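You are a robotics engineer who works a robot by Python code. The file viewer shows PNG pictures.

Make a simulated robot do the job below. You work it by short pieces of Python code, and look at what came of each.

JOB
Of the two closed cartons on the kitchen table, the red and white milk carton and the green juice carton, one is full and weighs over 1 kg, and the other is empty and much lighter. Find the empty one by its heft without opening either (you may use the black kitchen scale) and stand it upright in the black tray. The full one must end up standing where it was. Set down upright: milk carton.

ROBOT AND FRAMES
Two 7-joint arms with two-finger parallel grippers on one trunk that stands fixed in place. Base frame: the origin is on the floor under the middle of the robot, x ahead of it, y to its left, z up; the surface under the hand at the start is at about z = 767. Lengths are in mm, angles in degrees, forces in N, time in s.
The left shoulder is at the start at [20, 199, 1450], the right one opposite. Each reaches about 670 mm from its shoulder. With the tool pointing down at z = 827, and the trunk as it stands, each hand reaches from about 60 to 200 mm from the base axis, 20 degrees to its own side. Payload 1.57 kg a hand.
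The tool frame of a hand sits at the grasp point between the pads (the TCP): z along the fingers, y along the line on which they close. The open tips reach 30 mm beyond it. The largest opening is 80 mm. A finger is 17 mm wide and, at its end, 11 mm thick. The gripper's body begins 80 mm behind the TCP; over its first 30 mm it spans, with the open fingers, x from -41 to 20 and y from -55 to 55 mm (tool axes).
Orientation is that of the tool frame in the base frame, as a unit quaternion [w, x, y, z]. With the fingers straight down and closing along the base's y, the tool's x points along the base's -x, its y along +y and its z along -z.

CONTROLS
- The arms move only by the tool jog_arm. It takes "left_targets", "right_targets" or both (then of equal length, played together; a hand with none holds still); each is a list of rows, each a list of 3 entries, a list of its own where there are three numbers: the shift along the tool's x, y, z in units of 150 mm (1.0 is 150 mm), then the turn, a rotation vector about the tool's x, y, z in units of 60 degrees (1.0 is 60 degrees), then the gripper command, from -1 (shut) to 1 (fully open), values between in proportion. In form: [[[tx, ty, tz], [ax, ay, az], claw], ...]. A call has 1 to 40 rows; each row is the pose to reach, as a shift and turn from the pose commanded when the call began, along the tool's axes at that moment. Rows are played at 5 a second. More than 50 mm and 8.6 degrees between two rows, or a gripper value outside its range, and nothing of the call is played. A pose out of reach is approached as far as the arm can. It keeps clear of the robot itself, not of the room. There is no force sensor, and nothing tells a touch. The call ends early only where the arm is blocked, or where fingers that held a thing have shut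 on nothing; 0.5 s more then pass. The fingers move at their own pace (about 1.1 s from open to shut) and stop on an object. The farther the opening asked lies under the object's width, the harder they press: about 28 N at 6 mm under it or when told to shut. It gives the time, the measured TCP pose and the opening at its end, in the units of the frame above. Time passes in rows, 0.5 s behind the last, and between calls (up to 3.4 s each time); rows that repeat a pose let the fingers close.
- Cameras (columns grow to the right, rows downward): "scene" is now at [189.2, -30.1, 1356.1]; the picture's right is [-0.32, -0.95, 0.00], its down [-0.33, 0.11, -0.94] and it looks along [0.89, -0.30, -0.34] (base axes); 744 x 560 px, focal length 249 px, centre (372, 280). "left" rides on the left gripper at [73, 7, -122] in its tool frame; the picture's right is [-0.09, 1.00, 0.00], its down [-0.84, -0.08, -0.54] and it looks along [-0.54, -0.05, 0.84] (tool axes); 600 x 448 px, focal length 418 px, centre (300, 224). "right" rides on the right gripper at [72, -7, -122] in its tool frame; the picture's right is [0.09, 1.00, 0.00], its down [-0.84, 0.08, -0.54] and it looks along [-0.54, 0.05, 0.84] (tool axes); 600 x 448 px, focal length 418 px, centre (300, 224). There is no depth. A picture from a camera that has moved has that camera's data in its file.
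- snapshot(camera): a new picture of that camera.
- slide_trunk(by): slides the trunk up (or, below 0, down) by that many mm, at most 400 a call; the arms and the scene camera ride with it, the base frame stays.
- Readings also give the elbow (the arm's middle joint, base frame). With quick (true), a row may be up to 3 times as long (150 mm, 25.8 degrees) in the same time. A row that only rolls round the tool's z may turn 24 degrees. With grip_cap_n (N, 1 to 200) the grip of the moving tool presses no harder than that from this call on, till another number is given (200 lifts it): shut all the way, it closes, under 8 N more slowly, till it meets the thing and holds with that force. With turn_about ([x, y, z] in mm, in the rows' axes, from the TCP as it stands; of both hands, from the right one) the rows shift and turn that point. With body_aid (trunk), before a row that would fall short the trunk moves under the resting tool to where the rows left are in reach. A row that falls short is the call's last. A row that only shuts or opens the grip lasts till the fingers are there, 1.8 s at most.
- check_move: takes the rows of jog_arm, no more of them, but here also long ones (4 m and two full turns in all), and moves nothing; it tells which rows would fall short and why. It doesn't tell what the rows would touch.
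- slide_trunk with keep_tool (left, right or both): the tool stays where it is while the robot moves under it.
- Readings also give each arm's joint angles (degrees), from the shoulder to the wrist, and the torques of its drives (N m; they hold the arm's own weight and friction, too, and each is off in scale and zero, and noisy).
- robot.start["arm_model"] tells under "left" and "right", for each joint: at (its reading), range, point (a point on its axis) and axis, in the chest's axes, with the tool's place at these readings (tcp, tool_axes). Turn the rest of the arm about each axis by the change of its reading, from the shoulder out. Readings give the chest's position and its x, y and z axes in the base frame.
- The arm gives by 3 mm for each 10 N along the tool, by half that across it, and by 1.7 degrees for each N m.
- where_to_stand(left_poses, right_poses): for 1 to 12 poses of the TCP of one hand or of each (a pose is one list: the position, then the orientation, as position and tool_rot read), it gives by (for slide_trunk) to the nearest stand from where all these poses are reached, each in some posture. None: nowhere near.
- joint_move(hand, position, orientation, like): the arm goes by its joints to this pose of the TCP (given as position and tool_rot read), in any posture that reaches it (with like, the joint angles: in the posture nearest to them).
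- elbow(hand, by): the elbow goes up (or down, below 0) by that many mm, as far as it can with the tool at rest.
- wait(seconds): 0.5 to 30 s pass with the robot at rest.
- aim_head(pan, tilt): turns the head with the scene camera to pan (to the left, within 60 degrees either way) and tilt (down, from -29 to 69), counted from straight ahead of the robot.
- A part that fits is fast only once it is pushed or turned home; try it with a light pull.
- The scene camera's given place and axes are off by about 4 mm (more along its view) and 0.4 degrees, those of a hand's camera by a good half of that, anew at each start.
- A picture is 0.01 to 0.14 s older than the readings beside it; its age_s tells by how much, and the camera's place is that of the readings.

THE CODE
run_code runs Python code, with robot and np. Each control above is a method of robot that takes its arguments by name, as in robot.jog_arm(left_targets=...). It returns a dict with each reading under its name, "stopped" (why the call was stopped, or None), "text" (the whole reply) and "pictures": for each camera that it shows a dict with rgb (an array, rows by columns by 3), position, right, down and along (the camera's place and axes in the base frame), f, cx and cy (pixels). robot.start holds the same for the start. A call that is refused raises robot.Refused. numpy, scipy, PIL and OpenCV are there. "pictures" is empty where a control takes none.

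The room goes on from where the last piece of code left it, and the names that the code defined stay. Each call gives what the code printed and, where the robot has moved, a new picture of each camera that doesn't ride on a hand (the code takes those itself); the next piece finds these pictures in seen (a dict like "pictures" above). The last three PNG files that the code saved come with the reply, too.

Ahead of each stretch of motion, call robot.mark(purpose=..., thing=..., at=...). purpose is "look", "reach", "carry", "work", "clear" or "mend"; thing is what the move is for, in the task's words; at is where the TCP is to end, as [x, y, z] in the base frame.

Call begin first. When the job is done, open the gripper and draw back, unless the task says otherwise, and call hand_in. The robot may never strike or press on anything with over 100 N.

Request:
begin()

```text
The code runs in /workdir/runs/start0.
t: 0.0
left_position: [238.3, -33.3, 1165.0]
left_tool_rot: [0.0, 0.0, 1.0, 0.001]
left_gripper_width: 79.9
left_joint angles: [47.6, -0.9, -68.2, 102.7, 48.8, -115.2, 85.4]
left_joint torques: [7.55, -2.58, 2.42, 1.69, 0.01, -0.06, -0.19]
left_elbow: [205.1, 172.7, 1294.5]
right_position: [116.4, -485.6, 1105.9]
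right_tool_rot: [-0.001, 0.0, 1.0, 0.0]
right_gripper_width: 80.1
right_joint angles: [-42.1, 42.2, 49.5, 102.0, 56.6, -93.4, -24.4]
right_joint torques: [0.16, 5.84, 3.73, 1.96, 0.04, -0.08, 0.02]
right_elbow: [-74.3, -374.4, 1315.2]
trunk travel left (down, up): [-825.0, 415.0]
chest position: [0.5, -0.1, 1449.7]
chest axes: [[1.0, 0.0, 0.0], [0.0, 1.0, 0.0], [0.0, 0.0, 1.0]]
head pan, tilt: [-18.6, 20.1]
at 0 s; pictures: scene
```

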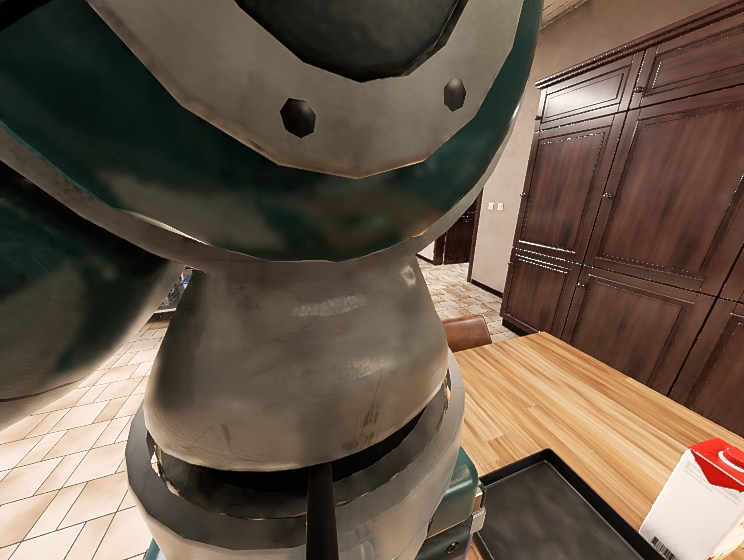

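```python
from PIL import Image
import json
print({k:v for k,v in robot.start.items() if k not in('pictures','text')})
for c in ['left','right']:
    r=robot.snapshot(camera=c)
    p=r['pictures'][c]
    Image.fromarray(p['rgb']).save(c+'.png')
    print({k:v for k,v in p.items() if k!='rgb'})
```

```text
{'stopped': None, 't': 0.0, 'left_position': [238.3, -33.3, 1165.0], 'left_tool_rot': [0.0, 0.0, 1.0, 0.001], 'left_gripper_width': 79.9, 'left_joint angles': [47.6, -0.9, -68.2, 102.7, 48.8, -115.2, 85.4], 'left_joint torques': [7.55, -2.58, 2.42, 1.69, 0.01, -0.06, -0.19], 'left_elbow': [205.1, 172.7, 1294.5], 'right_position': [116.4, -485.6, 1105.9], 'right_tool_rot': [-0.001, 0.0, 1.0, 0.0], 'right_gripper_width': 80.1, 'right_joint angles': [-42.1, 42.2, 49.5, 102.0, 56.6, -93.4, -24.4], 'right_joint torques': [0.16, 5.84, 3.73, 1.96, 0.04, -0.08, 0.02], 'right_elbow': [-74.3, -374.4, 1315.2], 'trunk travel left (down, up)': [-825.0, 415.0], 'chest position': [0.5, -0.1, 1449.7], 'chest axes': [[1.0, 0.0, 0.0], [0.0, 1.0, 0.0], [0.0, 0.0, 1.0]], 'head pan, tilt': [-18.6, 20.1], 'arm_model': {'left': {'at': [47.59, -0.92, -68.17, 102.66, 48.83, -115.17, 85.4], 'range': [[-66.0, 170.0], [-23.0, 147.0], [-147.0, 147.0], [2.0, 144.0], [-164.0, 164.0], [-115.0, 115.0], [-172.0, 172.0]], 'point': [[20.0, 137.8, 0.0], [20.0, 198.9, 0.0], [73.0, 197.8, -48.4], [202.9, 170.8, -153.8], [228.2, 101.3, -139.4], [239.1, -34.1, -75.5], [239.1, -34.1, -130.5]], 'axis': [[0.0, -1.0, 0.0], [0.6744, 0.0, 0.7383], [-0.7382, 0.016, 0.6744], [-0.6305, -0.3718, -0.6814], [-0.0723, 0.9021, -0.4254], [-0.9968, -0.0799, -0.0001], [-0.0001, 0.0002, 1.0]], 'slides': [False, False, False, False, False, False, False], 'tcp': [239.1, -34.2, -285.5], 'tool_axes': [[-1.0, 0.0002, -0.0001], [0.0002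, 1.0, -0.0002], [0.0001, -0.0002, -1.0]]}, 'right': {'at': [-42.12, 42.16, 49.5, 102.0, 56.59, -93.37, -24.37], 'range': [[-66.0, 170.0], [-23.0, 147.0], [-147.0, 147.0], [2.0, 144.0], [-164.0, 164.0], [-115.0, 115.0], [-172.0, 172.0]], 'point': [[20.0, -137.8, 0.0], [20.0, -198.9, 0.0], [-15.7, -247.1, -39.5], [-77.3, -374.3, -133.0], [-21.3, -423.6, -143.3], [115.2, -485.5, -134.5], [115.2, -485.5, -189.5]], 'axis': [[0.0, -1.0, 0.0], [-0.7418, 0.0, 0.6706], [-0.4971, -0.6712, -0.5499], [-0.2718, -0.4814, 0.8333], [0.9094, -0.4119, 0.0587], [-0.4126, -0.9109, -0.0001], [0.0, 0.0001, -1.0]], 'slides': [False, False, False, False, False, False, False], 'tcp': [115.2, -485.5, -344.5], 'tool_axes': [[-1.0, -0.0001, 0.0], [-0.0001, 1.0, 0.0001], [0.0, 0.0001, -1.0]]}}}
{'position': array([ 165.6,  -26.8, 1287. ]), 'right': array([ 0.092 ,  0.9957, -0.0011]), 'down': array([ 0.8371, -0.0767,  0.5416]), 'along': array([ 0.5392, -0.0508, -0.8406]), 'f': 417.7, 'cx': 300.0, 'cy': 224.0, 'age_s': 0.046}
{'position': array([  42.3, -493. , 1228.8]), 'right': array([-0.0935,  0.9956,  0.0011]), 'down': array([0.8364, 0.0779, 0.5425]), 'along': array([ 0.5401,  0.0516, -0.8401]), 'f': 417.7, 'cx': 300.0, 'cy': 224.0, 'age_s': 0.023}
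at 0 s; pictures: left.png, right.png
```

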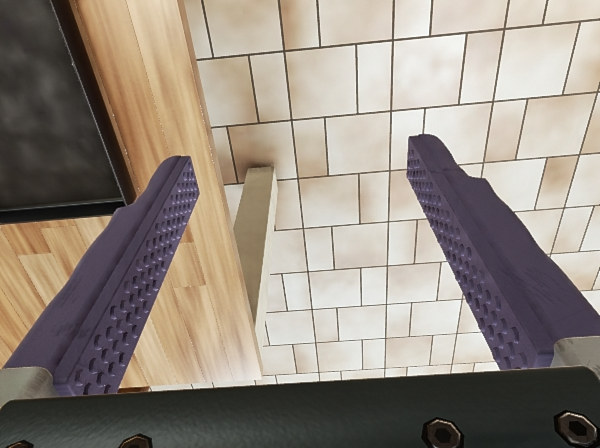

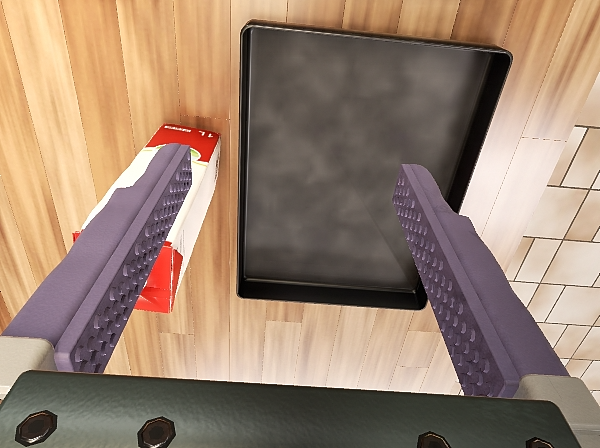

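```python
robot.mark(purpose="look", thing="cartons, scale and tray on the table", at=[116.4,-485.6,1105.9])
r=robot.aim_head(pan=-60,tilt=42)
print(r['text'])
print({k:v for k,v in r['pictures'].get('scene',{}).items() if k!='rgb'})
```

```text
t: 1.0
left_position: [238.3, -33.3, 1165.0]
left_tool_rot: [0.0, 0.0, 1.0, 0.001]
left_gripper_width: 79.9
left_joint angles: [47.6, -0.9, -68.2, 102.7, 48.8, -115.2, 85.4]
left_joint torques: [7.5, -2.46, 2.42, 1.65, 0.02, -0.05, -0.17]
left_elbow: [205.1, 172.7, 1294.5]
right_position: [116.4, -485.5, 1105.9]
right_tool_rot: [-0.001, 0.0, 1.0, 0.0]
right_gripper_width: 80.1
right_joint angles: [-42.1, 42.2, 49.5, 102.0, 56.6, -93.4, -24.4]
right_joint torques: [-0.06, 5.86, 3.82, 2.14, 0.0, -0.04, 0.01]
right_elbow: [-74.3, -374.4, 1315.2]
trunk travel left (down, up): [-825.0, 415.0]
chest position: [0.5, -0.1, 1449.7]
chest axes: [[1.0, 0.0, 0.0], [0.0, 1.0, 0.0], [0.0, 0.0, 1.0]]
head pan, tilt: [-18.6, 20.1]
cut short: leg 1
{}
at 1 s; pictures: scene
```

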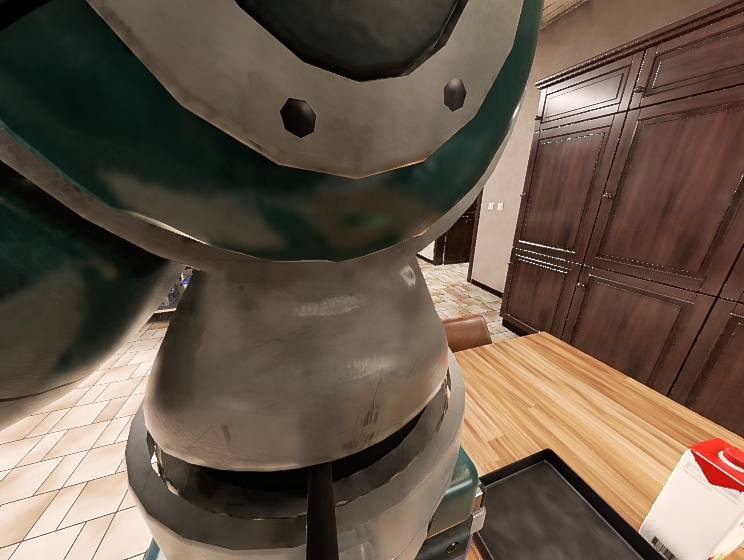

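```python
from scipy.spatial.transform import Rotation as Rot, Slerp
def Rq(q): return Rot.from_quat([q[1],q[2],q[3],q[0]])
def qR(R):
    q=R.as_quat(); return [float(q[3]),float(q[0]),float(q[1]),float(q[2])]
S={'last':r}
def pose(h,r=None):
    r=r or S['last']; return np.array(r[h+'_position'],float),Rq(r[h+'_tool_rot'])
def rows_from(h,poses,r=None):
    p0,R0=pose(h,r)
    return [[(R0.inv().apply(np.array(p)-p0)/150).tolist(),((R0.inv()*R).as_rotvec(degrees=True)/60).tolist(),float(g)] for p,R,g in poses]
p0,R0=pose('left')
tgt=np.array([220,230,1140.])
n=8
s=lambda t:0.5*t+0.5*(3*t*t-2*t**3)
rows=rows_from('left',[(p0+(tgt-p0)*s((i+1)/n),R0,1) for i in range(n)])
print(robot.check_move(left_targets=rows)['text'])
```

```text
left hand would fall short: row 2, 3, 4, 5, 6, 7, 8 (row 2: the arm would meet the robot's body; short by 21.0 mm and 0.0 degrees; another posture of the arm reaches the last pose; with body_aid the robot looks for a place from which the rows are in reach)
at 1 s; pictures: scene
```

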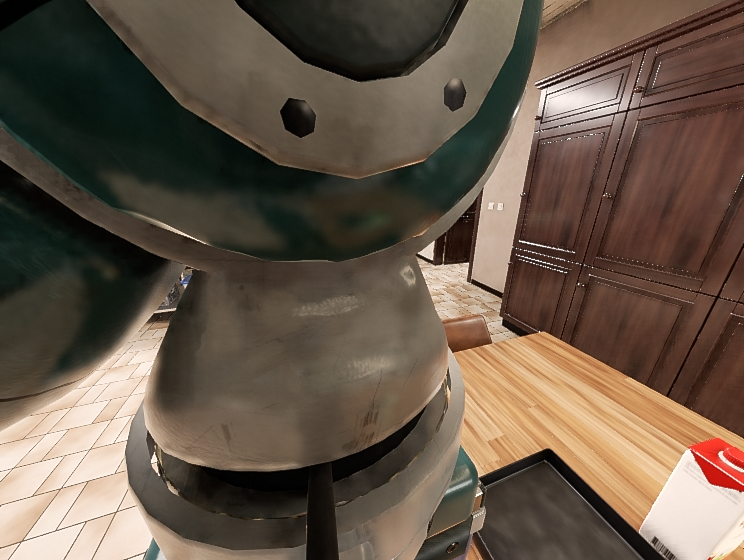

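```python
for tgt in [[300,200,1120],[290,150,1100],[330,200,1165],[280,200,1050],[260,200,1050],[300,100,1050],[340,100,1100]]:
    tgt=np.array(tgt,float)
    rows=rows_from('left',[(p0+(tgt-p0)*s((i+1)/n),R0,1) for i in range(n)])
    print(tgt,robot.check_move(left_targets=rows)['text'])
```

```text
[ 300.  200. 1120.] every row is in reach
[ 290.  150. 1100.] every row is in reach
[ 330.  200. 1165.] every row is in reach
[ 280.  200. 1050.] every row is in reach
[ 260.  200. 1050.] every row is in reach
[ 300.  100. 1050.] every row is in reach
[ 340.  100. 1100.] every row is in reach
at 1 s; pictures: scene
```

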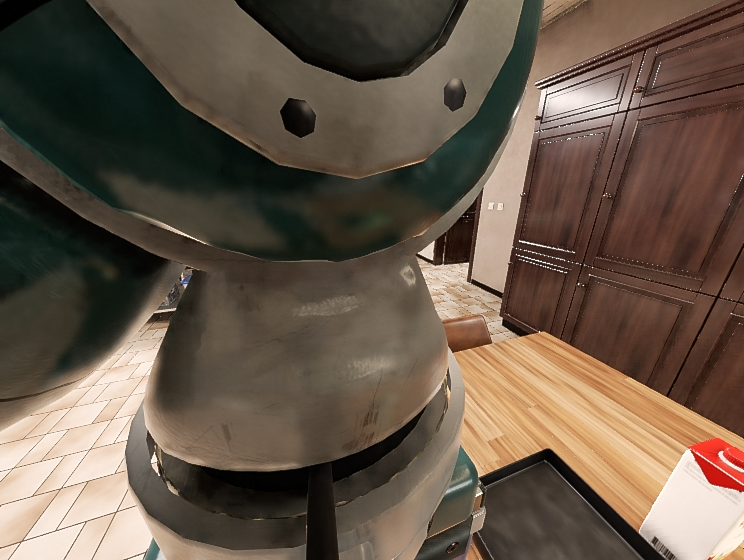

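```python
tgt=np.array([300,170,1120.])
rows=rows_from('left',[(p0+(tgt-p0)*s((i+1)/7),R0,1) for i in range(7)])
print(robot.check_move(left_targets=rows)['text'])
robot.mark(purpose="look", thing="cartons on the table (left arm out of the head's way)", at=tgt.tolist())
r=robot.jog_arm(left_targets=rows); print(r['stopped'])
r=robot.aim_head(pan=-60,tilt=42); S['last']=r
print(r['text'])
```

```text
every row is in reach
None
t: 4.4
left_position: [302.6, 170.5, 1119.1]
left_tool_rot: [0.0, 0.0, 1.0, 0.001]
left_gripper_width: 79.9
left_joint angles: [52.8, 45.1, -72.2, 109.6, 62.8, -89.3, 60.5]
left_joint torques: [7.95, 1.3, 3.23, 0.94, 0.01, -0.05, -0.18]
left_elbow: [174.7, 352.9, 1344.9]
right_position: [116.4, -485.5, 1105.9]
right_tool_rot: [-0.001, 0.0, 1.0, 0.0]
right_gripper_width: 80.1
right_joint angles: [-42.1, 42.1, 49.4, 101.9, 56.6, -93.3, -24.4]
right_joint torques: [-0.1, 5.91, 3.68, 2.09, 0.03, -0.06, 0.03]
right_elbow: [-74.3, -374.4, 1315.2]
trunk travel left (down, up): [-825.0, 415.0]
chest position: [0.5, -0.1, 1450.1]
chest axes: [[1.0, 0.0, 0.0], [0.0, 1.0, 0.0], [0.0, 0.0, 1.0]]
head pan, tilt: [-60.1, 42.1]
at 4 s; pictures: scene
```

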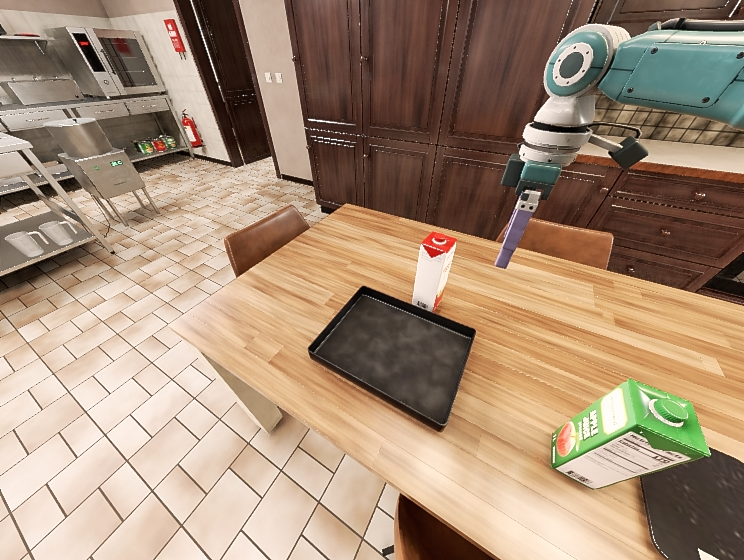

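```python
sc=seen['scene']; sc0=sc
print({k:v for k,v in sc.items() if k!='rgb'})
rc0=robot.snapshot(camera='right')['pictures']['right']
def ray(p,u,v):
    d=np.array(p['along'])+np.array(p['right'])*(u-p['cx'])/p['f']+np.array(p['down'])*(v-p['cy'])/p['f']; return np.array(p['position'],float),d
def atz(p,u,v,z):
    o,d=ray(p,u,v); return o+d*(z-o[2])/d[2]
def proj(p,X):
    d=np.array(X,float)-np.array(p['position']); z=d@np.array(p['along'])
    return np.stack([p['cx']+p['f']*(d@np.array(p['right']))/z,p['cy']+p['f']*(d@np.array(p['down']))/z],-1)
from PIL import ImageDraw
def crop(p,box,k,name,pts=None,lines=None,grid=10):
    im=Image.fromarray(p['rgb']).crop(box).resize(((box[2]-box[0])*k,(box[3]-box[1])*k),Image.BICUBIC)
    d=ImageDraw.Draw(im)
    f=lambda u,v:((u+0.5-box[0])*k,(v+0.5-box[1])*k)
    for u in range(-(-box[0]//grid)*grid,box[2],grid):
        x,_=f(u,0); d.line([x,0,x,6],fill='cyan'); d.text((x+1,7),str(u),fill='blue')
    for v in range(-(-box[1]//grid)*grid,box[3],grid):
        _,y=f(0,v); d.line([0,y,6,y],fill='cyan'); d.text((8,y-5),str(v),fill='blue')
    for (u,v) in (pts if pts is not None else []):
        x,y=f(u,v); d.ellipse([x-3,y-3,x+3,y+3],outline='blue')
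    for a,b in (lines or []):
        d.line([*f(*a),*f(*b)],fill='blue')
    im.save(name)
crop(sc,(390,220,480,325),9,'a.png')
crop(sc,(535,365,744,560),5,'b.png')
crop(rc0,(55,105,245,330),5,'c.png')
for nm,uv in dict(t1=(362,287),t2=(476,330),t3=(442,427),t4=(308,350)).items(): print(nm,atz(sc,*uv,790))
for nm,uv in dict(m1=(411,306),m2=(432,312),m3=(441,302),j1=(552,432),j2=(551,467),j3=(594,490),tab=(169,325),tab2=(530,560)).items(): print(nm,atz(sc,*uv,767))
for nm,uv in dict(m1=(164,124),m2=(220,133)).items(): print(nm,atz(rc0,*uv,767))
for nm,uv in dict(t1=(243,20),t2=(513,50),t3=(426,309),t4=(238,298)).items(): print(nm,atz(rc0,*uv,790))
```

```text
{'position': array([ 142. ,  -73.2, 1321.7]), 'right': array([-0.8665, -0.4991,  0.    ]), 'down': array([-0.3345,  0.5806, -0.7423]), 'along': array([ 0.3705, -0.6432, -0.6701]), 'f': 249.3, 'cx': 372.0, 'cy': 280.0, 'age_s': 0.04}
t1 [ 446.62933328 -540.20940216  790.        ]
t2 [ 104.30343078 -550.35582856  790.        ]
t3 [ 108.38375467 -284.85759993  790.        ]
t4 [ 444.01782029 -286.26499873  790.        ]
m1 [ 290.45664099 -563.4970388   767.        ]
m2 [ 228.25808289 -572.39506553  767.        ]
m3 [ 218.27881832 -623.74981935  767.        ]
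j1 [ -84.82308637 -394.13909904  767.        ]
j2 [ -85.21713309 -329.12021566  767.        ]
j3 [-150.41885314 -329.51635867  767.        ]
tab [ 842.67572753 -164.25412832  767.        ]
tab2 [ -62.48200362 -186.59549712  767.        ]
m1 [ 218.53394837 -631.54421455  767.        ]
m2 [ 223.35349514 -568.13760586  767.        ]
t1 [  99.61979208 -541.51992397  790.        ]
t2 [ 101.60322449 -275.99768203  790.        ]
t3 [ 452.65997261 -271.68028843  790.        ]
t4 [ 456.33527546 -541.51629281  790.        ]
at 4 s; pictures: a.png, b.png, c.png
```

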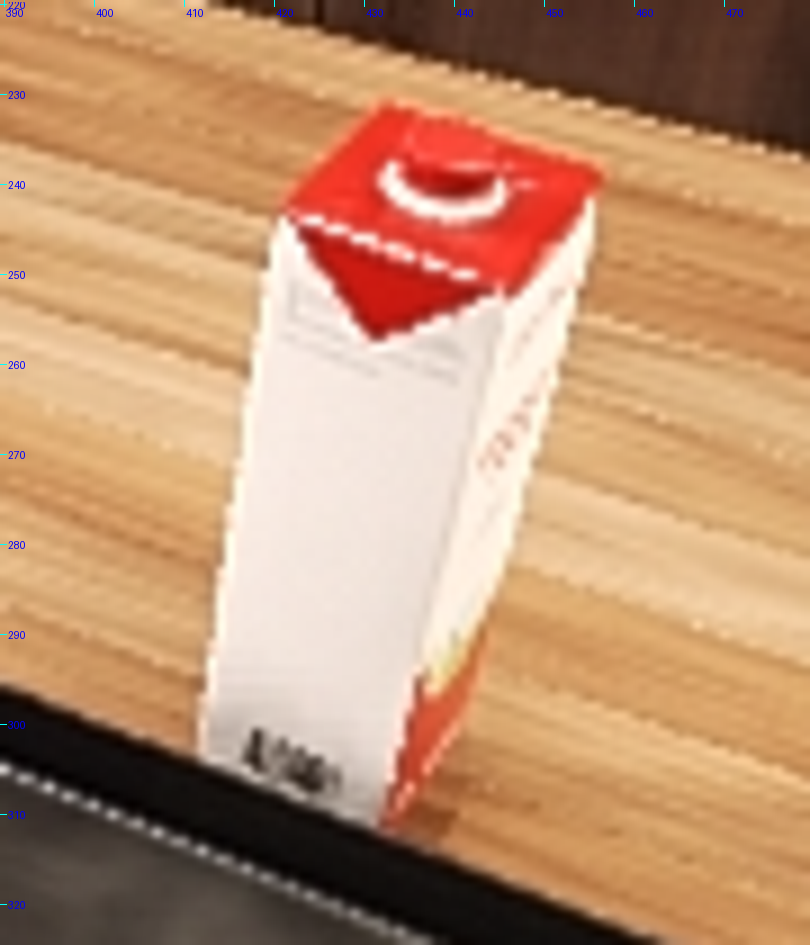

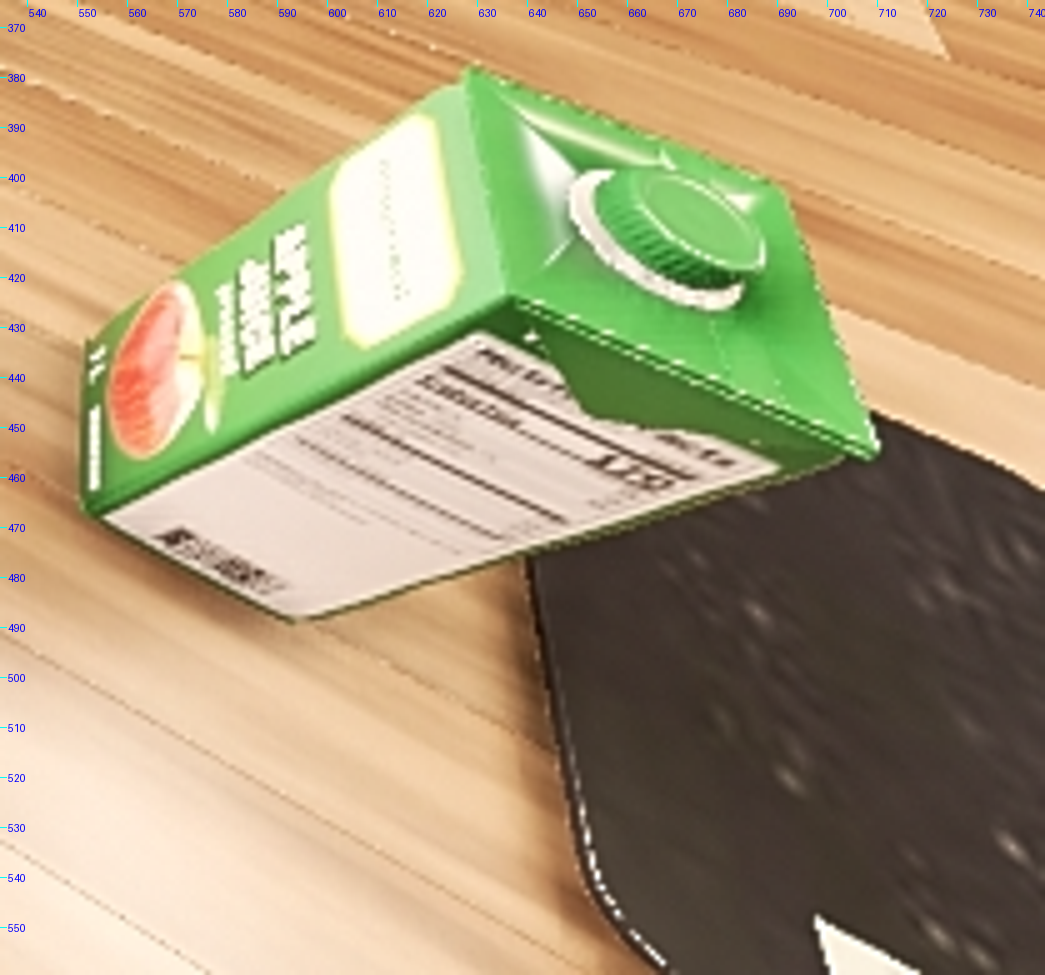

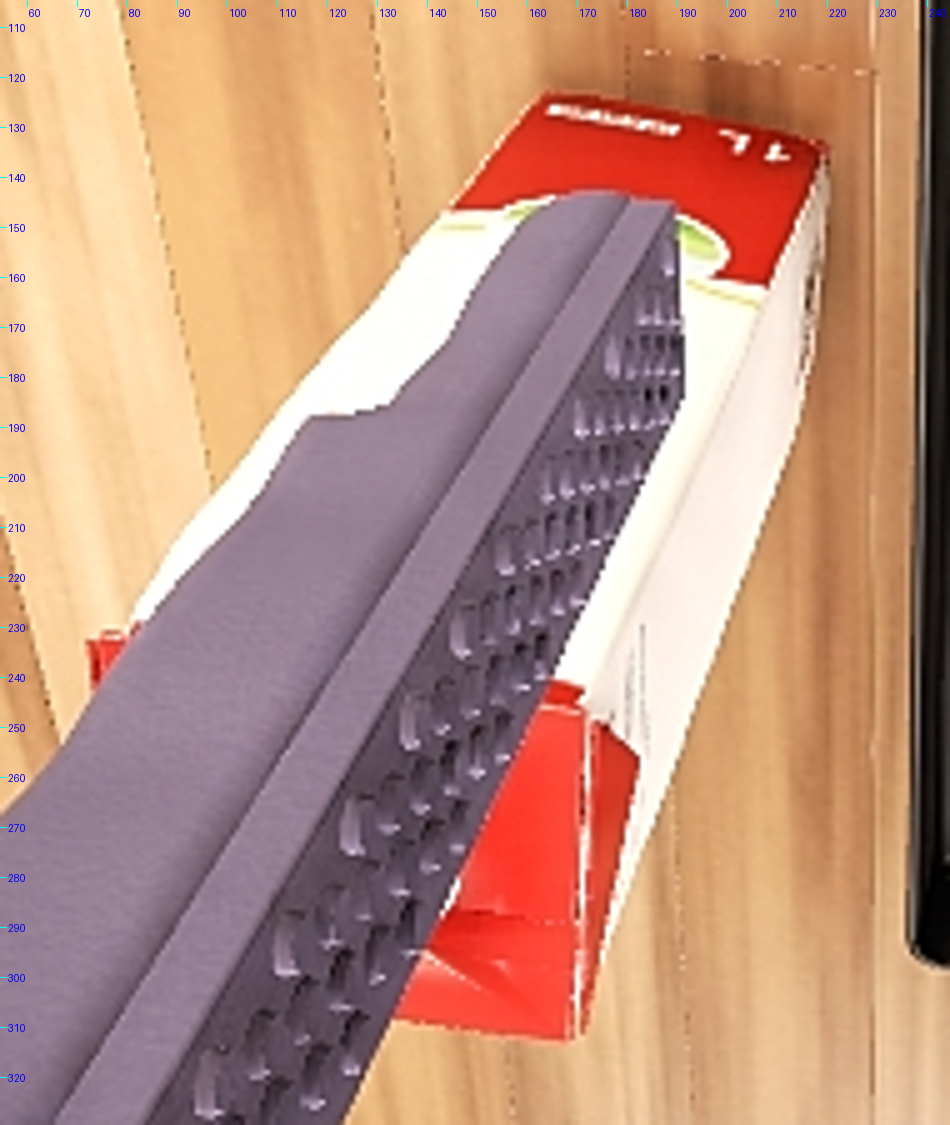

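```python
from scipy.optimize import least_squares
def corner(x,sx,sy,top):
    cx,cy,yaw,wx,wy,z0,z1=x[:7]
    c,s_=np.cos(np.radians(yaw)),np.sin(np.radians(yaw))
    a,b=sx*wx/2,sy*wy/2
    return np.array([cx+c*a-s_*b,cy+s_*a+c*b,z1 if top else z0])
def tri(obs):
    A=np.zeros((3,3));b=np.zeros(3)
    for p,u,v in obs:
        o,d=ray(p,u,v);d=d/np.linalg.norm(d);M=np.eye(3)-np.outer(d,d);A+=M;b+=M@o
    X=np.linalg.solve(A,b);return X,[ (proj(p,X)-[u,v]).round(1) for p,u,v in obs]
print(tri([(sc0,446.3,251.5),(rc0,169,246)]))
print(tri([(sc0,420.7,242.5),(rc0,168,312)]))
print(tri([(sc0,457,238),(rc0,70,232)]))
print('tray',tri([(sc0,362,286),(rc0,236,298)]),tri([(sc0,477,329),(rc0,242,19)]),tri([(sc0,443,428),(rc0,515,50)]),tri([(sc0,307,349),(rc0,426,310)]))
obs=[(sc0,(-1,1,1),(446.3,251.5)),(sc0,(1,1,1),(420.7,242.5)),(sc0,(-1,-1,1),(457,238)),(sc0,(1,-1,1),(432,230.3)),
(rc0,(-1,1,1),(169,246)),(rc0,(1,1,1),(168,312)),(rc0,(-1,-1,1),(70,232)),(rc0,(-1,-1,0),(161,122.5)),(rc0,(-1,1,0),(219,132.5)),(rc0,(1,1,0),(212.5,190))]
f=lambda x:np.concatenate([proj(p,corner(x,*c))-uv for p,c,uv in obs]+[[ (x[5]-767)*0.5]])
o=least_squares(f,[253,-602,-4,64,64,767,1000]);print(o.x.round(1),o.fun.round(1)); milk=o.x
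obs=[(sc0,(1,-1,0),(549.5,433)),(sc0,(1,1,0),(549,467)),(sc0,(-1,1,0),(592,490)),(sc0,(1,-1,1),(627,377.5)),(sc0,(1,1,1),(635,423.5)),(sc0,(-1,1,1),(709.5,455)),(sc0,(-1,-1,1),(689.5,402))]
f=lambda x:np.concatenate([proj(p,corner(x,*c))-uv for p,c,uv in obs]+[[ (x[5]-767)*5]])
o=least_squares(f,[-117,-362,0,64,64,767,1000]);print(o.x.round(1),o.fun.round(1)); juice=o.x
```

```text
(array([ 229.12102145, -571.09598792,  981.98641963]), [array([0. , 0.1]), array([-0.1,  0.3])])
(array([ 295.01175448, -576.50045237,  982.4711034 ]), [array([-0. , -0.1]), array([ 0.2, -0.3])])
(array([ 223.51874051, -640.52373357,  981.92854818]), [array([0.1, 0.2]), array([-0.3,  0.6])])
tray (array([ 449.39390308, -542.81969272,  794.0453206 ]), [array([-0.4, -0.8]), array([ 0.8, -1.8])]) (array([ 100.50738641, -541.91563092,  802.91968115]), [array([1.2, 0.9]), array([-1. ,  3.9])]) (array([ 103.4777358 , -279.54153545,  799.60064541]), [array([1.6, 1.4]), array([-2. ,  3.6])]) (array([ 437.87876256, -280.1122365 ,  807.68610789]), [array([-0., -0.]), array([ 0. , -0.1])])
[ 258.1 -607.2   -5.3   70.    67.8  764.9  984.1] [ 1.3 -0.1 -0.3 -0.8  1.3  0.3  0.3 -0.4  0.  -0.9 -0.5  2.1  1.3 -1.3
 -1.9  1.8 -0.5  2.2  1.5 -2.7 -1.1]
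[-1.140e+02 -3.597e+02  6.000e-01  6.560e+01  6.540e+01  7.670e+02
  9.897e+02] [ 0.2 -1.1 -0.4  0.2 -0.2  0.2 -0.5  0.7  0.7 -0.2 -0.1 -0.2  0.3  0.2
  0. ]
at 4 s; pictures: none, as the robot has not moved
```

```python
import cv2
def ortho(p,z,xr,yr,res=1.0):
    xs=np.arange(xr[0],xr[1],res);ys=np.arange(yr[0],yr[1],res)
    X,Y=np.meshgrid(xs,ys);P=np.stack([X,Y,np.full_like(X,z)],-1)
    uv=proj(p,P).astype(np.float32)
    return cv2.remap(p['rgb'],uv[...,0],uv[...,1],cv2.INTER_CUBIC)
def hp(a,s1=1.5,s2=8):
    g=cv2.cvtColor(a,cv2.COLOR_RGB2GRAY).astype(np.float32);return cv2.GaussianBlur(g,(0,0),s1)-cv2.GaussianBlur(g,(0,0),s2)
for nm,xr,yr,s1,s2 in [('table',(490,680),(-540,-260),1.5,8),('trayfloor',(150,390),(-510,-390),3,20),('table2',(90,200),(-800,-600),1.5,8),('table3',(90,220),(-250,-200),1.5,8)]:
    out=[]
    for z in range(735,790,3):
        a=hp(ortho(sc0,z,(xr[0]-12,xr[1]+12),(yr[0]-12,yr[1]+12)),s1,s2);b=hp(ortho(rc0,z,xr,yr),s1,s2)
        m=cv2.matchTemplate(a,b,cv2.TM_CCOEFF_NORMED);_,mx,_,l=cv2.minMaxLoc(m)
        out.append((z,round(float(m[12,12]),2),round(mx,2),l[0]-12,l[1]-12))
    print(nm,out)
Image.fromarray(np.vstack([ortho(sc0,757,(-450,750),(-800,-100))[::-1],ortho(rc0,757,(-450,750),(-800,-100))[::-1]])).save('a.png')
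```

```text
table [(735, -0.03, 0.03, 12, 0), (738, -0.05, 0.05, 12, -12), (741, -0.08, 0.16, -12, -12), (744, -0.1, 0.25, -5, -12), (747, -0.1, 0.29, -6, -10), (750, -0.08, 0.3, -7, -8), (753, 0.03, 0.59, -6, -5), (756, 0.48, 0.8, -3, -3), (759, 0.8, 0.82, -2, -1), (762, 0.65, 0.78, -1, 2), (765, 0.08, 0.29, 0, 4), (768, -0.04, 0.17, 1, 6), (771, -0.08, 0.19, 2, 9), (774, -0.06, 0.19, 3, 11), (777, -0.03, 0.17, 4, 12), (780, -0.01, 0.07, 5, 12), (783, -0.01, 0.01, 12, -12), (786, -0.01, 0.03, 12, -12), (789, -0.02, 0.04, 3, -12)]
trayfloor [(735, 0.02, 0.53, -4, -12), (738, 0.08, 0.66, -4, -12), (741, 0.16, 0.78, -3, -12), (744, 0.26, 0.89, -3, -12), (747, 0.38, 0.95, -2, -12), (750, 0.5, 0.97, -2, -12), (753, 0.63, 0.97, -1, -9), (756, 0.76, 0.97, 0, -7), (759, 0.85, 0.96, 1, -5), (762, 0.9, 0.94, 1, -3), (765, 0.91, 0.93, 2, 0), (768, 0.87, 0.91, 3, 2), (771, 0.79, 0.91, 3, 4), (774, 0.68, 0.9, 4, 7), (777, 0.56, 0.89, 5, 9), (780, 0.44, 0.89, 6, 11), (783, 0.33, 0.88, 6, 12), (786, 0.23, 0.83, 7, 12), (789, 0.15, 0.74, 7, 12)]
table2 [(735, -0.01, 0.05, -3, 5), (738, -0.04, 0.12, 12, -12), (741, -0.06, 0.22, 1, -12), (744, -0.08, 0.25, 1, -11), (747, -0.08, 0.24, 2, -9), (750, -0.01, 0.23, 2, -7), (753, 0.07, 0.22, 3, -4), (756, 0.14, 0.2, 3, -3), (759, 0.18, 0.2, 7, -1), (762, 0.17, 0.2, 8, 1), (765, 0.08, 0.2, 8, 3), (768, -0.04, 0.2, 9, 6), (771, -0.09, 0.2, 9, 8), (774, -0.08, 0.2, 10, 10), (777, -0.05, 0.2, 10, 12), (780, -0.03, 0.16, 10, 12), (783, 0.01, 0.14, 12, -5), (786, 0.07, 0.14, 12, -3), (789, 0.09, 0.14, 12, 0)]
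table3 [(735, -0.15, 0.39, -12, -10), (738, -0.21, 0.28, -12, -8), (741, -0.19, 0.17, -12, -12), (744, -0.1, 0.5, -8, 11), (747, -0.16, 0.5, -7, 12), (750, -0.3, 0.63, -3, -12), (753, -0.35, 0.74, -4, -11), (756, -0.28, 0.73, -3, -8), (759, -0.07, 0.71, -2, -6), (762, 0.28, 0.71, 0, -3), (765, 0.66, 0.7, 1, -1), (768, 0.57, 0.7, 2, 2), (771, 0.05, 0.69, 3, 4), (774, -0.3, 0.69, 4, 7), (777, -0.38, 0.71, 4, 10), (780, -0.36, 0.71, 4, 12), (783, -0.19, 0.3, 6, 12), (786, -0.07, 0.47, 12, -8), (789, -0.08, 0.53, 4, -6)]
at 4 s; pictures: a.png
```

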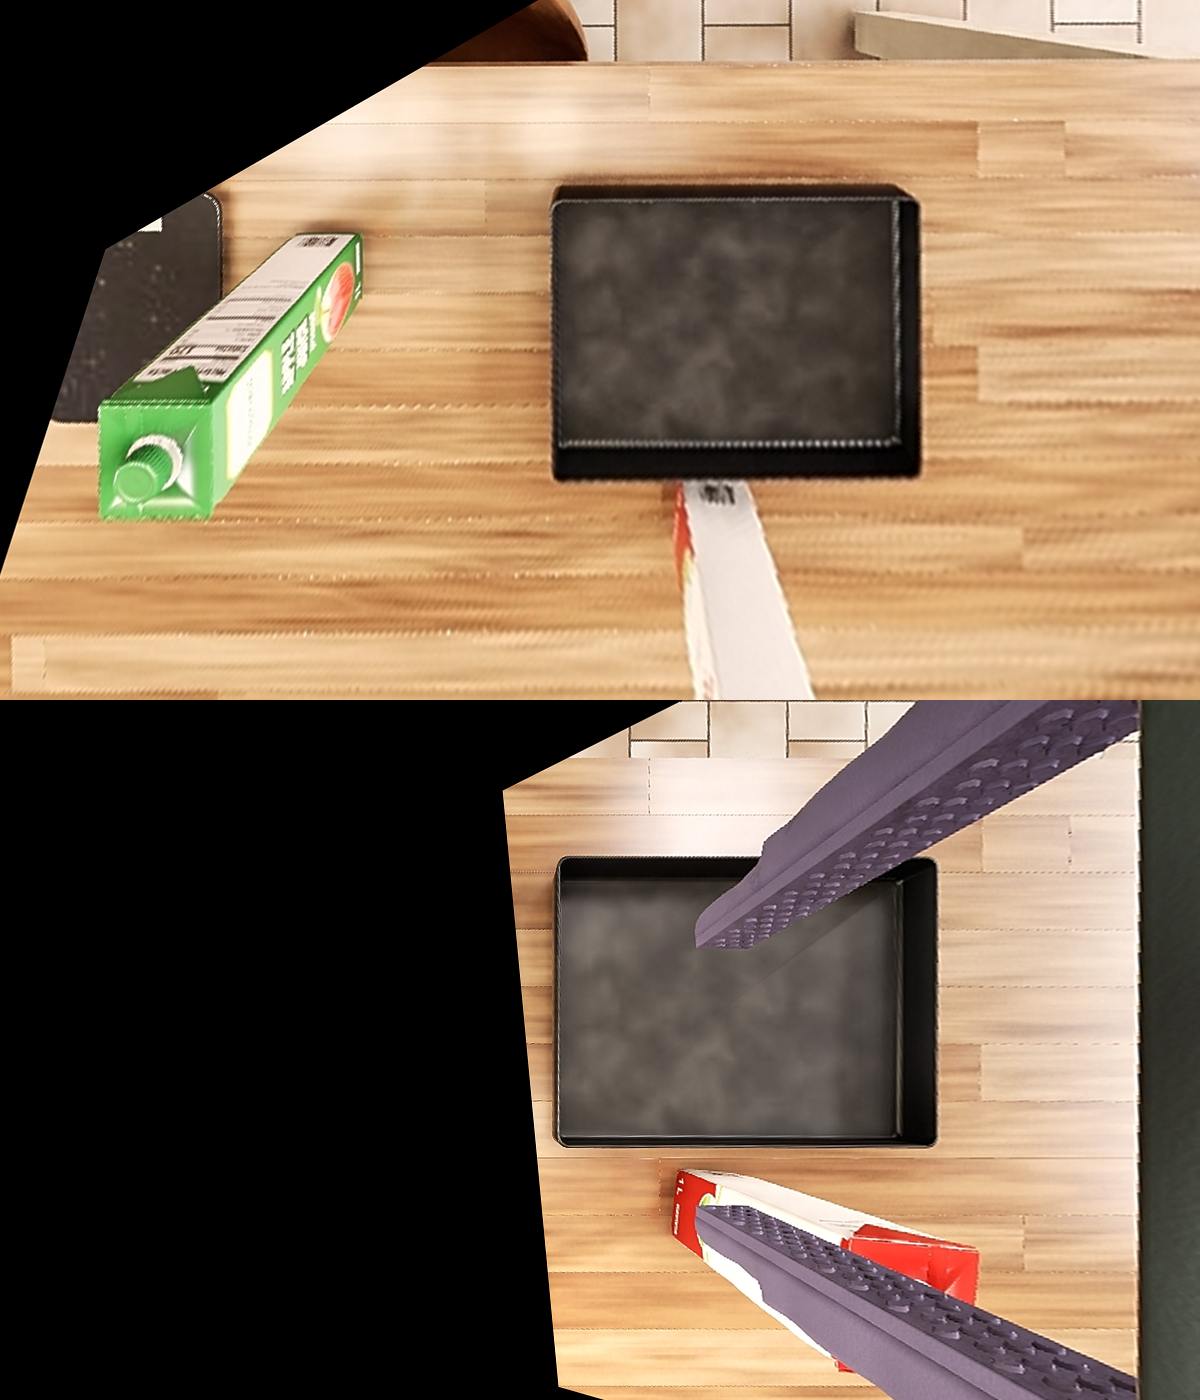

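```python
Z=np.array([0,0,1.])
def Rtool(yaw,th):
    d=np.array([np.sin(np.radians(yaw)),-np.cos(np.radians(yaw)),0]);t=np.radians(th)
    z=d*np.sin(t)-Z*np.cos(t);x=d*np.cos(t)+Z*np.sin(t)
    return Rot.from_matrix(np.stack([x,np.cross(z,x),z],1))
for th in (40,45,50,60):
    Rg=Rtool(-4.7,th);G=np.array([258.5,-609,940.]);zt=Rg.apply(Z)
    P=[G-110*zt,G,G+65*Z,np.array([275,-420,1005]),np.array([275,-420,945])]
    print(th,robot.where_to_stand(right_poses=[list(map(float,p))+qR(Rg) for p in P])['text'])
print(Rg.as_matrix().round(3))
```

```text
40 by: -300.0
45 by: -300.0
50 by: -300.0
60 by: -300.0
[[-0.041 -0.997 -0.071]
 [-0.498  0.082 -0.863]
 [ 0.866  0.    -0.5  ]]
at 4 s; pictures: scene
```

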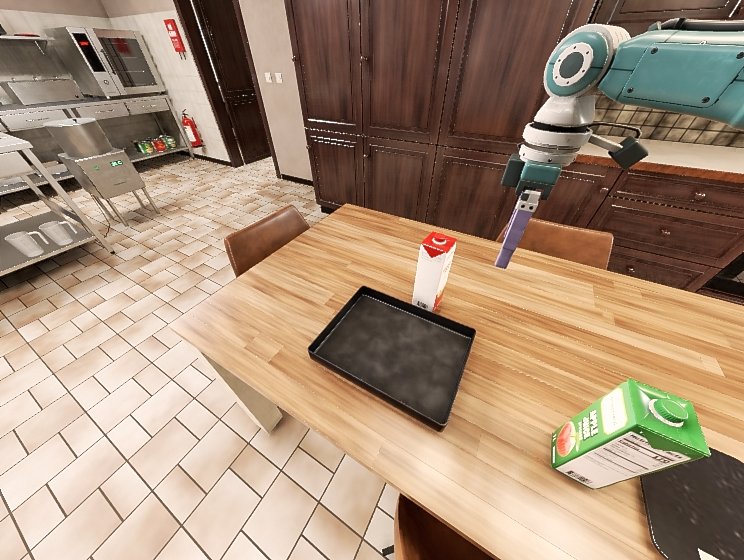

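```python
AM=robot.start['arm_model']['right']
def fk(q,chest=(0.5,-0.1,1450)):
    R=np.eye(3);t=np.zeros(3);pts=[];axs=[]
    for i in range(7):
        p=np.array(AM['point'][i]);a=np.array(AM['axis'][i]);a=a/np.linalg.norm(a)
        pts.append(R@p+t+chest);axs.append(R@a)
        Ri=Rot.from_rotvec(a*np.radians(q[i]-AM['at'][i])).as_matrix()
        t=t+R@(p-Ri@p);R=R@Ri
    return R@np.array(AM['tcp'])+t+chest,R@np.array(AM['tool_axes']).T,np.array(pts),np.array(axs)
def bez(P,t):
    P=[np.array(p,float) for p in P]
    while len(P)>1:P=[a*(1-t)+b*t for a,b in zip(P[:-1],P[1:])]
    return P[0]
def path(P,Ra,Rb,n,g):
    sl=Slerp([0,1],Rot.concatenate([Ra,Rb]))
    return [(bez(P,s((i+1)/n)),sl(min(1,s((i+1)/n))),g) for i in range(n)]
p0,R0=pose('right')
for th in (45,55):
  Rg=Rtool(-4.7,th);zt=Rg.apply(Z)
  print((R0.inv()*Rg).magnitude()*57.3)
  for dz in (110,130,150,180):
    U=Z*dz
    pre=G-110*zt+U
    ps=path([p0,[200,-450,pre[2]+15],pre],R0,Rg,15,1)+path([pre,G+U],Rg,Rg,4,1)+path([G+U,G+U+65*Z],Rg,Rg,3,1)+path([G+U+65*Z,np.array([275,-420,1005])+U],Rg,Rg,6,1)+path([np.array([275,-420,1005])+U,np.array([275,-420,945])+U],Rg,Rg,3,1)
    print(th,dz,robot.check_move(right_targets=rows_from('right',ps))['text'])
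```

```text
94.35088914042566
45 110 every row is in reach
45 130 every row is in reach
45 150 every row is in reach
45 180 every row is in reach
98.51006364897773
55 110 every row is in reach
55 130 every row is in reach
55 150 every row is in reach
55 180 every row is in reach
at 4 s; pictures: scene
```

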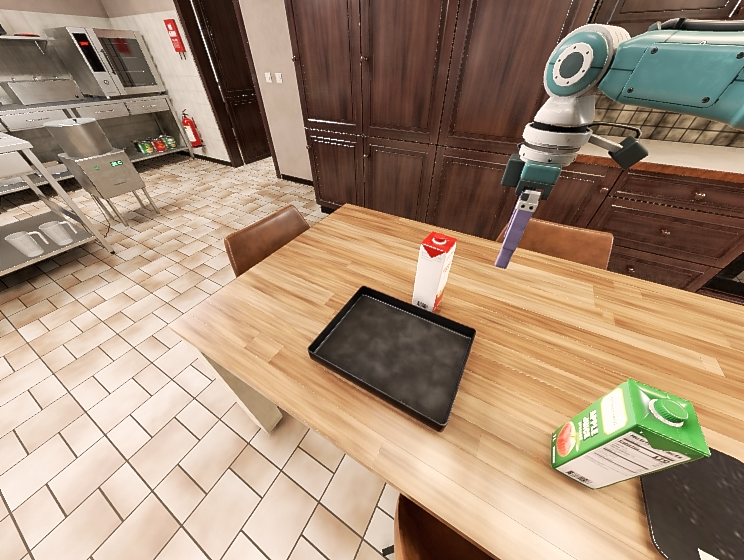

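```python
Rg=Rtool(-4.7,45);zt=Rg.apply(Z);pre=G-110*zt
robot.mark(purpose="reach", thing="milk carton", at=pre.round(1).tolist())
r=robot.slide_trunk(by=-140);S['last']=r;print(r['stopped'],r['right_position'],r['chest position'])
p0,R0=pose('right')
rows=rows_from('right',path([p0,[235,-455,1035],pre],R0,Rg,15,1))
c=robot.check_move(right_targets=rows)['text'];print(c)
if 'every row' in c and abs(p0[2]-966)<10:
    r=robot.jog_arm(right_targets=rows);S['last']=r;print(r['text'])
    rpre=r
    rc1=robot.snapshot(camera='right')['pictures']['right'];Image.fromarray(rc1['rgb']).save('right.png')
```

```text
None [114.3, -486.6, 966.3] [-0.2, 1.3, 1310.3]
every row is in reach
t: 10.2
left_position: [302.7, 170.0, 979.5]
left_tool_rot: [0.0, 0.0, 1.0, 0.001]
left_gripper_width: 79.9
left_joint angles: [53.2, 45.3, -72.9, 109.6, 63.0, -88.9, 60.6]
left_joint torques: [8.02, 1.14, 3.18, 0.91, 0.0, -0.07, -0.17]
left_elbow: [174.6, 350.5, 1202.9]
right_position: [264.2, -531.2, 1018.3]
right_tool_rot: [-0.282, -0.626, 0.678, -0.262]
right_gripper_width: 80.1
right_joint angles: [14.3, 69.9, -31.1, 95.9, 26.7, -95.0, -66.1]
right_joint torques: [4.23, 8.01, 4.27, 1.25, -0.48, -0.23, 0.08]
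right_elbow: [68.0, -420.9, 1227.0]
right joints allow a turn about the tool's z of: [330.0, -110.0]
trunk travel left (down, up): [-685.0, 555.0]
chest position: [-0.2, 1.3, 1310.3]
chest axes: [[1.0, 0.0, 0.0], [0.0, 1.0, 0.0], [0.0, 0.0, 1.0]]
head pan, tilt: [-60.1, 42.1]
at 10 s; pictures: scene, right.png
```

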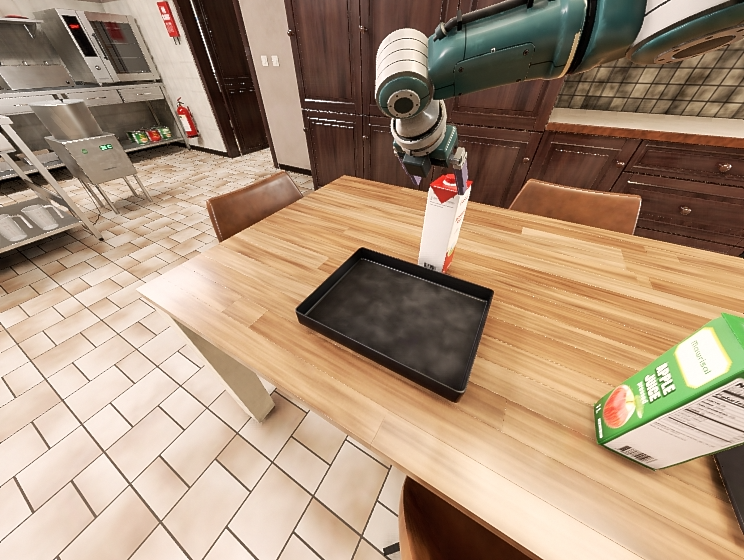

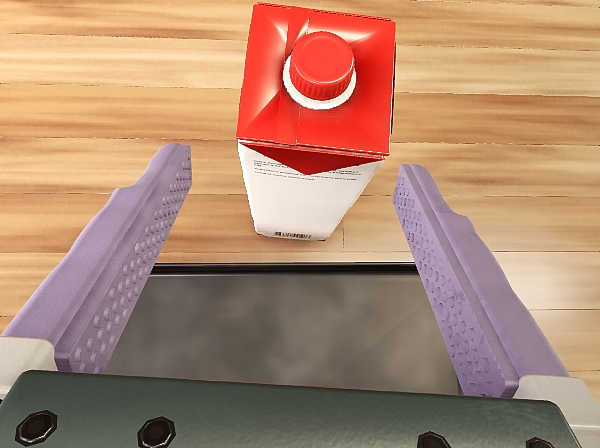

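```python
sc1=seen['scene']
crop(rc1,(220,0,420,250),4,'a.png',grid=20)
print(tri([(rc1,389,154),(rc0,169,246)]),tri([(rc1,236,138),(rc0,168,312)]),tri([(rc1,396,20),(rc0,70,232)]),sep='\n')
for z in (978,982,986):
    C=np.array([atz(rc1,*uv,z) for uv in [(389,154),(236,138),(253,3),(396,20)]]);print(z,C.round(1).tolist(),C.mean(0))
    print([np.degrees(np.arctan2(*(C[(i+1)%4]-C[i])[1::-1])).round(1) for i in range(4)],[np.linalg.norm(C[(i+1)%4]-C[i]).round(1) for i in range(4)])
print('bottom',atz(rc1,256,234,761),atz(rc1,328,241,761))
print(tri([(rc1,328,241),(rc0,219,132.5)]))
p0,R0=pose('right')
# finger tips in tool frame
for uv in [(190,146),(401,165),(192,185),(392,200)]:
    o,d=ray(rc1,*uv);o=R0.inv().apply(o-p0);d=R0.inv().apply(d);print(uv,o+d*(30-o[2])/d[2])
T=np.array([robot.snapshot(camera='right').get('right_joint torques',[np.nan]*7) for _ in range(4)]);print(T)
```

```text
(array([ 222.99451164, -566.54739541,  988.67674465]), [array([-0.1, -5.2]), array([ 3.2, -0.6])])
(array([ 289.16680941, -573.0267747 ,  987.55699352]), [array([-0.5, -4.2]), array([ 2.3, -0.7])])
(array([ 216.0076767 , -632.93735131,  989.56781421]), [array([-0.1, -5.6]), array([ 3.7, -1.3])])
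978 [[219.9, -568.5, 978.0], [289.8, -575.3, 978.0], [282.9, -646.1, 978.0], [212.2, -639.2, 978.0]] [ 251.18648858 -607.25838957  978.        ]
[np.float64(-5.6), np.float64(-95.6), np.float64(174.4), np.float64(83.8)] [np.float64(70.3), np.float64(71.1), np.float64(71.1), np.float64(71.2)]
982 [[221.1, -566.9, 982.0], [289.4, -573.5, 982.0], [282.7, -642.7, 982.0], [213.5, -636.0, 982.0]] [ 251.68117423 -604.78292014  982.        ]
[np.float64(-5.6), np.float64(-95.6), np.float64(174.4), np.float64(83.8)] [np.float64(68.7), np.float64(69.5), np.float64(69.5), np.float64(69.6)]
986 [[222.3, -565.3, 986.0], [289.1, -571.8, 986.0], [282.5, -639.4, 986.0], [214.9, -632.8, 986.0]] [ 252.17585988 -602.30745071  986.        ]
[np.float64(-5.6), np.float64(-95.6), np.float64(174.4), np.float64(83.8)] [np.float64(67.1), np.float64(67.9), np.float64(67.9), np.float64(68.0)]
bottom [ 289.20666652 -572.47237033  761.        ] [ 219.97275083 -565.53848609  761.        ]
(array([ 221.2504137 , -566.27886368,  770.61493207]), [array([-0. , -2.5]), array([2.1, 0.1])])
(190, 146) [  7.29910452 -43.05220185  30.        ]
(401, 165) [ 7.00815986 39.77620811 30.        ]
(192, 185) [ -9.68520391 -43.08213963  30.        ]
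(392, 200) [-9.00939335 39.6086446  30.        ]
[[nan nan nan nan nan nan nan]
 [nan nan nan nan nan nan nan]
 [nan nan nan nan nan nan nan]
 [nan nan nan nan nan nan nan]]
at 10 s; pictures: a.png
```

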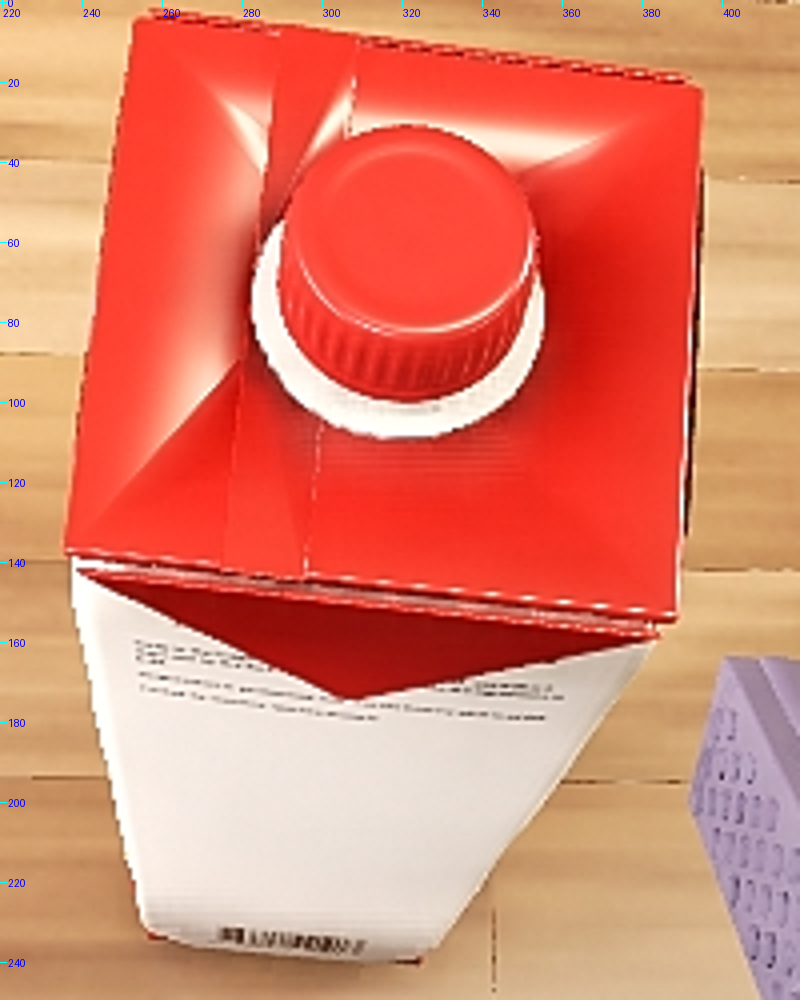

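```python
Rg=Rtool(-5.7,45);zt=Rg.apply(Z);G=np.array([250.6,-605,943.])
p0,R0=pose('right');off=p0-(G-107*zt);print(off)
ps=[(G-d*zt+off*k,Rg,1) for d,k in [(100,0.35),(86,0),(62,0),(36,0),(13,0),(0,0)]]
robot.mark(purpose="reach", thing="milk carton", at=G.tolist())
r=robot.jog_arm(right_targets=rows_from('right',ps));S['last']=r;rG=r
def show(r):
    print(r['stopped'],*[f"{k}: {r[k]}" for k in r if k.startswith('right') or k in('t','chest position')],sep='\n')
show(r)
rc2=robot.snapshot(camera='right')['pictures']['right'];Image.fromarray(rc2['rgb']).save('right.png')
```

```text
[ 6.08542547 -1.48632791 -0.36042559]
None
t: 11.9
right_position: [250.8, -605.0, 943.8]
right_tool_rot: [-0.283, -0.62, 0.687, -0.254]
right_gripper_width: 80.1
right_joint angles: [16.4, 61.0, -34.2, 63.2, 21.9, -70.3, -74.4]
right_joint torques: [3.91, 8.69, 3.07, 1.28, -0.57, -0.32, 0.07]
right_elbow: [77.5, -401.4, 1193.3]
right joints allow a turn about the tool's z of: [310.0, -110.0]
chest position: [-0.2, 1.3, 1310.3]
at 12 s; pictures: scene, right.png
```

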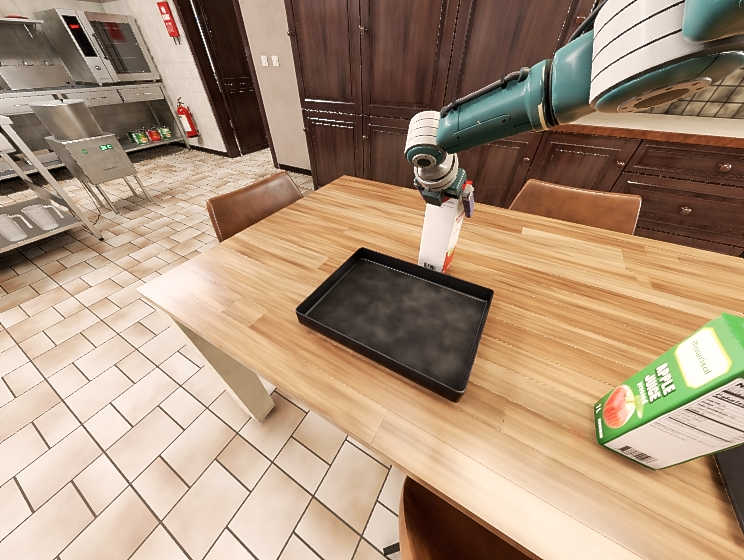

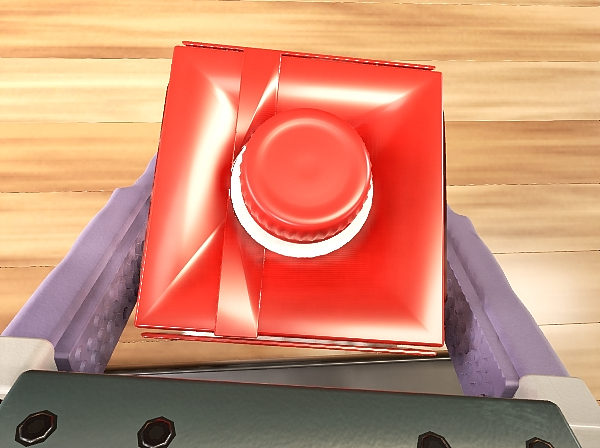

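```python
C=np.array([tri([(rc1,*a),(rc2,*b)])[0] for a,b in zip([(389,154),(236,138),(253,3),(395,21)],[(443,346),(135,325),(174,45),(442,71)])]);print(C.round(1),C.mean(0))
p0,R0=pose('right');ct=R0.inv().apply(C.mean(0)-p0);print('top centre in tool',ct)
def tau_per_kg(r):
    tcp,R,pts,axs=fk(r['right_joint angles'],r['chest position'])
    return np.array([np.cross((tcp-p)/1000,[0,0,9.81])@a for p,a in zip(pts,axs)])
if abs(ct[1]+1.8)<3:
    robot.mark(purpose="reach", thing="milk carton", at=G.tolist())
    r=robot.jog_arm(right_targets=[[[0,0,0],[0,0,0],-1]],grip_cap_n=20);S['last']=r;show(r);rC=r
    if 58<r['right_gripper_width']<74:
        robot.mark(purpose="work", thing="milk carton (lift to feel its heft)", at=(G+25*Z).tolist())
        up=Rg.inv().apply(Z)/150
        r=robot.jog_arm(right_targets=[[(up*h).tolist(),[0,0,0],-1] for h in (6,17,25)]);S['last']=r;show(r);rL=r
        print('change',np.round(np.array(r['right_joint torques'])-rG['right_joint torques'],2),'1 kg would give',tau_per_kg(r).round(2))
        rc3=robot.snapshot(camera='right')['pictures']['right'];Image.fromarray(rc3['rgb']).save('right.png')
```

```text
[[ 223.5 -564.8  986.3]
 [ 290.  -571.4  988.3]
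 [ 282.3 -631.6  996.2]
 [ 213.5 -637.2  979.1]] [ 252.32553565 -601.24580714  987.49659316]
top centre in tool [ 27.9582818   -1.04658384 -33.80906119]
None
t: 13.4
right_position: [250.8, -605.2, 944.0]
right_tool_rot: [-0.283, -0.62, 0.686, -0.253]
right_gripper_width: 67.7
right_joint angles: [16.5, 61.0, -34.2, 63.2, 21.9, -70.3, -74.4]
right_joint torques: [4.66, 8.04, 3.34, 0.79, -0.54, -0.28, 0.02]
right_elbow: [77.5, -401.4, 1193.3]
right joints allow a turn about the tool's z of: [310.0, -110.0]
chest position: [-0.2, 1.3, 1310.3]
None
t: 14.4
right_position: [251.1, -603.9, 966.4]
right_tool_rot: [-0.283, -0.62, 0.687, -0.254]
right_gripper_width: 67.7
right_joint angles: [14.8, 65.4, -32.7, 70.2, 24.7, -74.3, -74.0]
right_joint torques: [5.48, 9.48, 3.82, 0.51, -1.0, -0.43, -0.03]
right_elbow: [68.8, -408.8, 1206.5]
right joints allow a turn about the tool's z of: [320.0, -100.0]
chest position: [-0.3, 1.5, 1310.2]
change [ 1.57  0.79  0.75 -0.77 -0.43 -0.11 -0.1 ] 1 kg would give [ 2.28  3.83  1.65  0.01 -1.34 -0.4   0.  ]
at 14 s; pictures: scene, right.png
```

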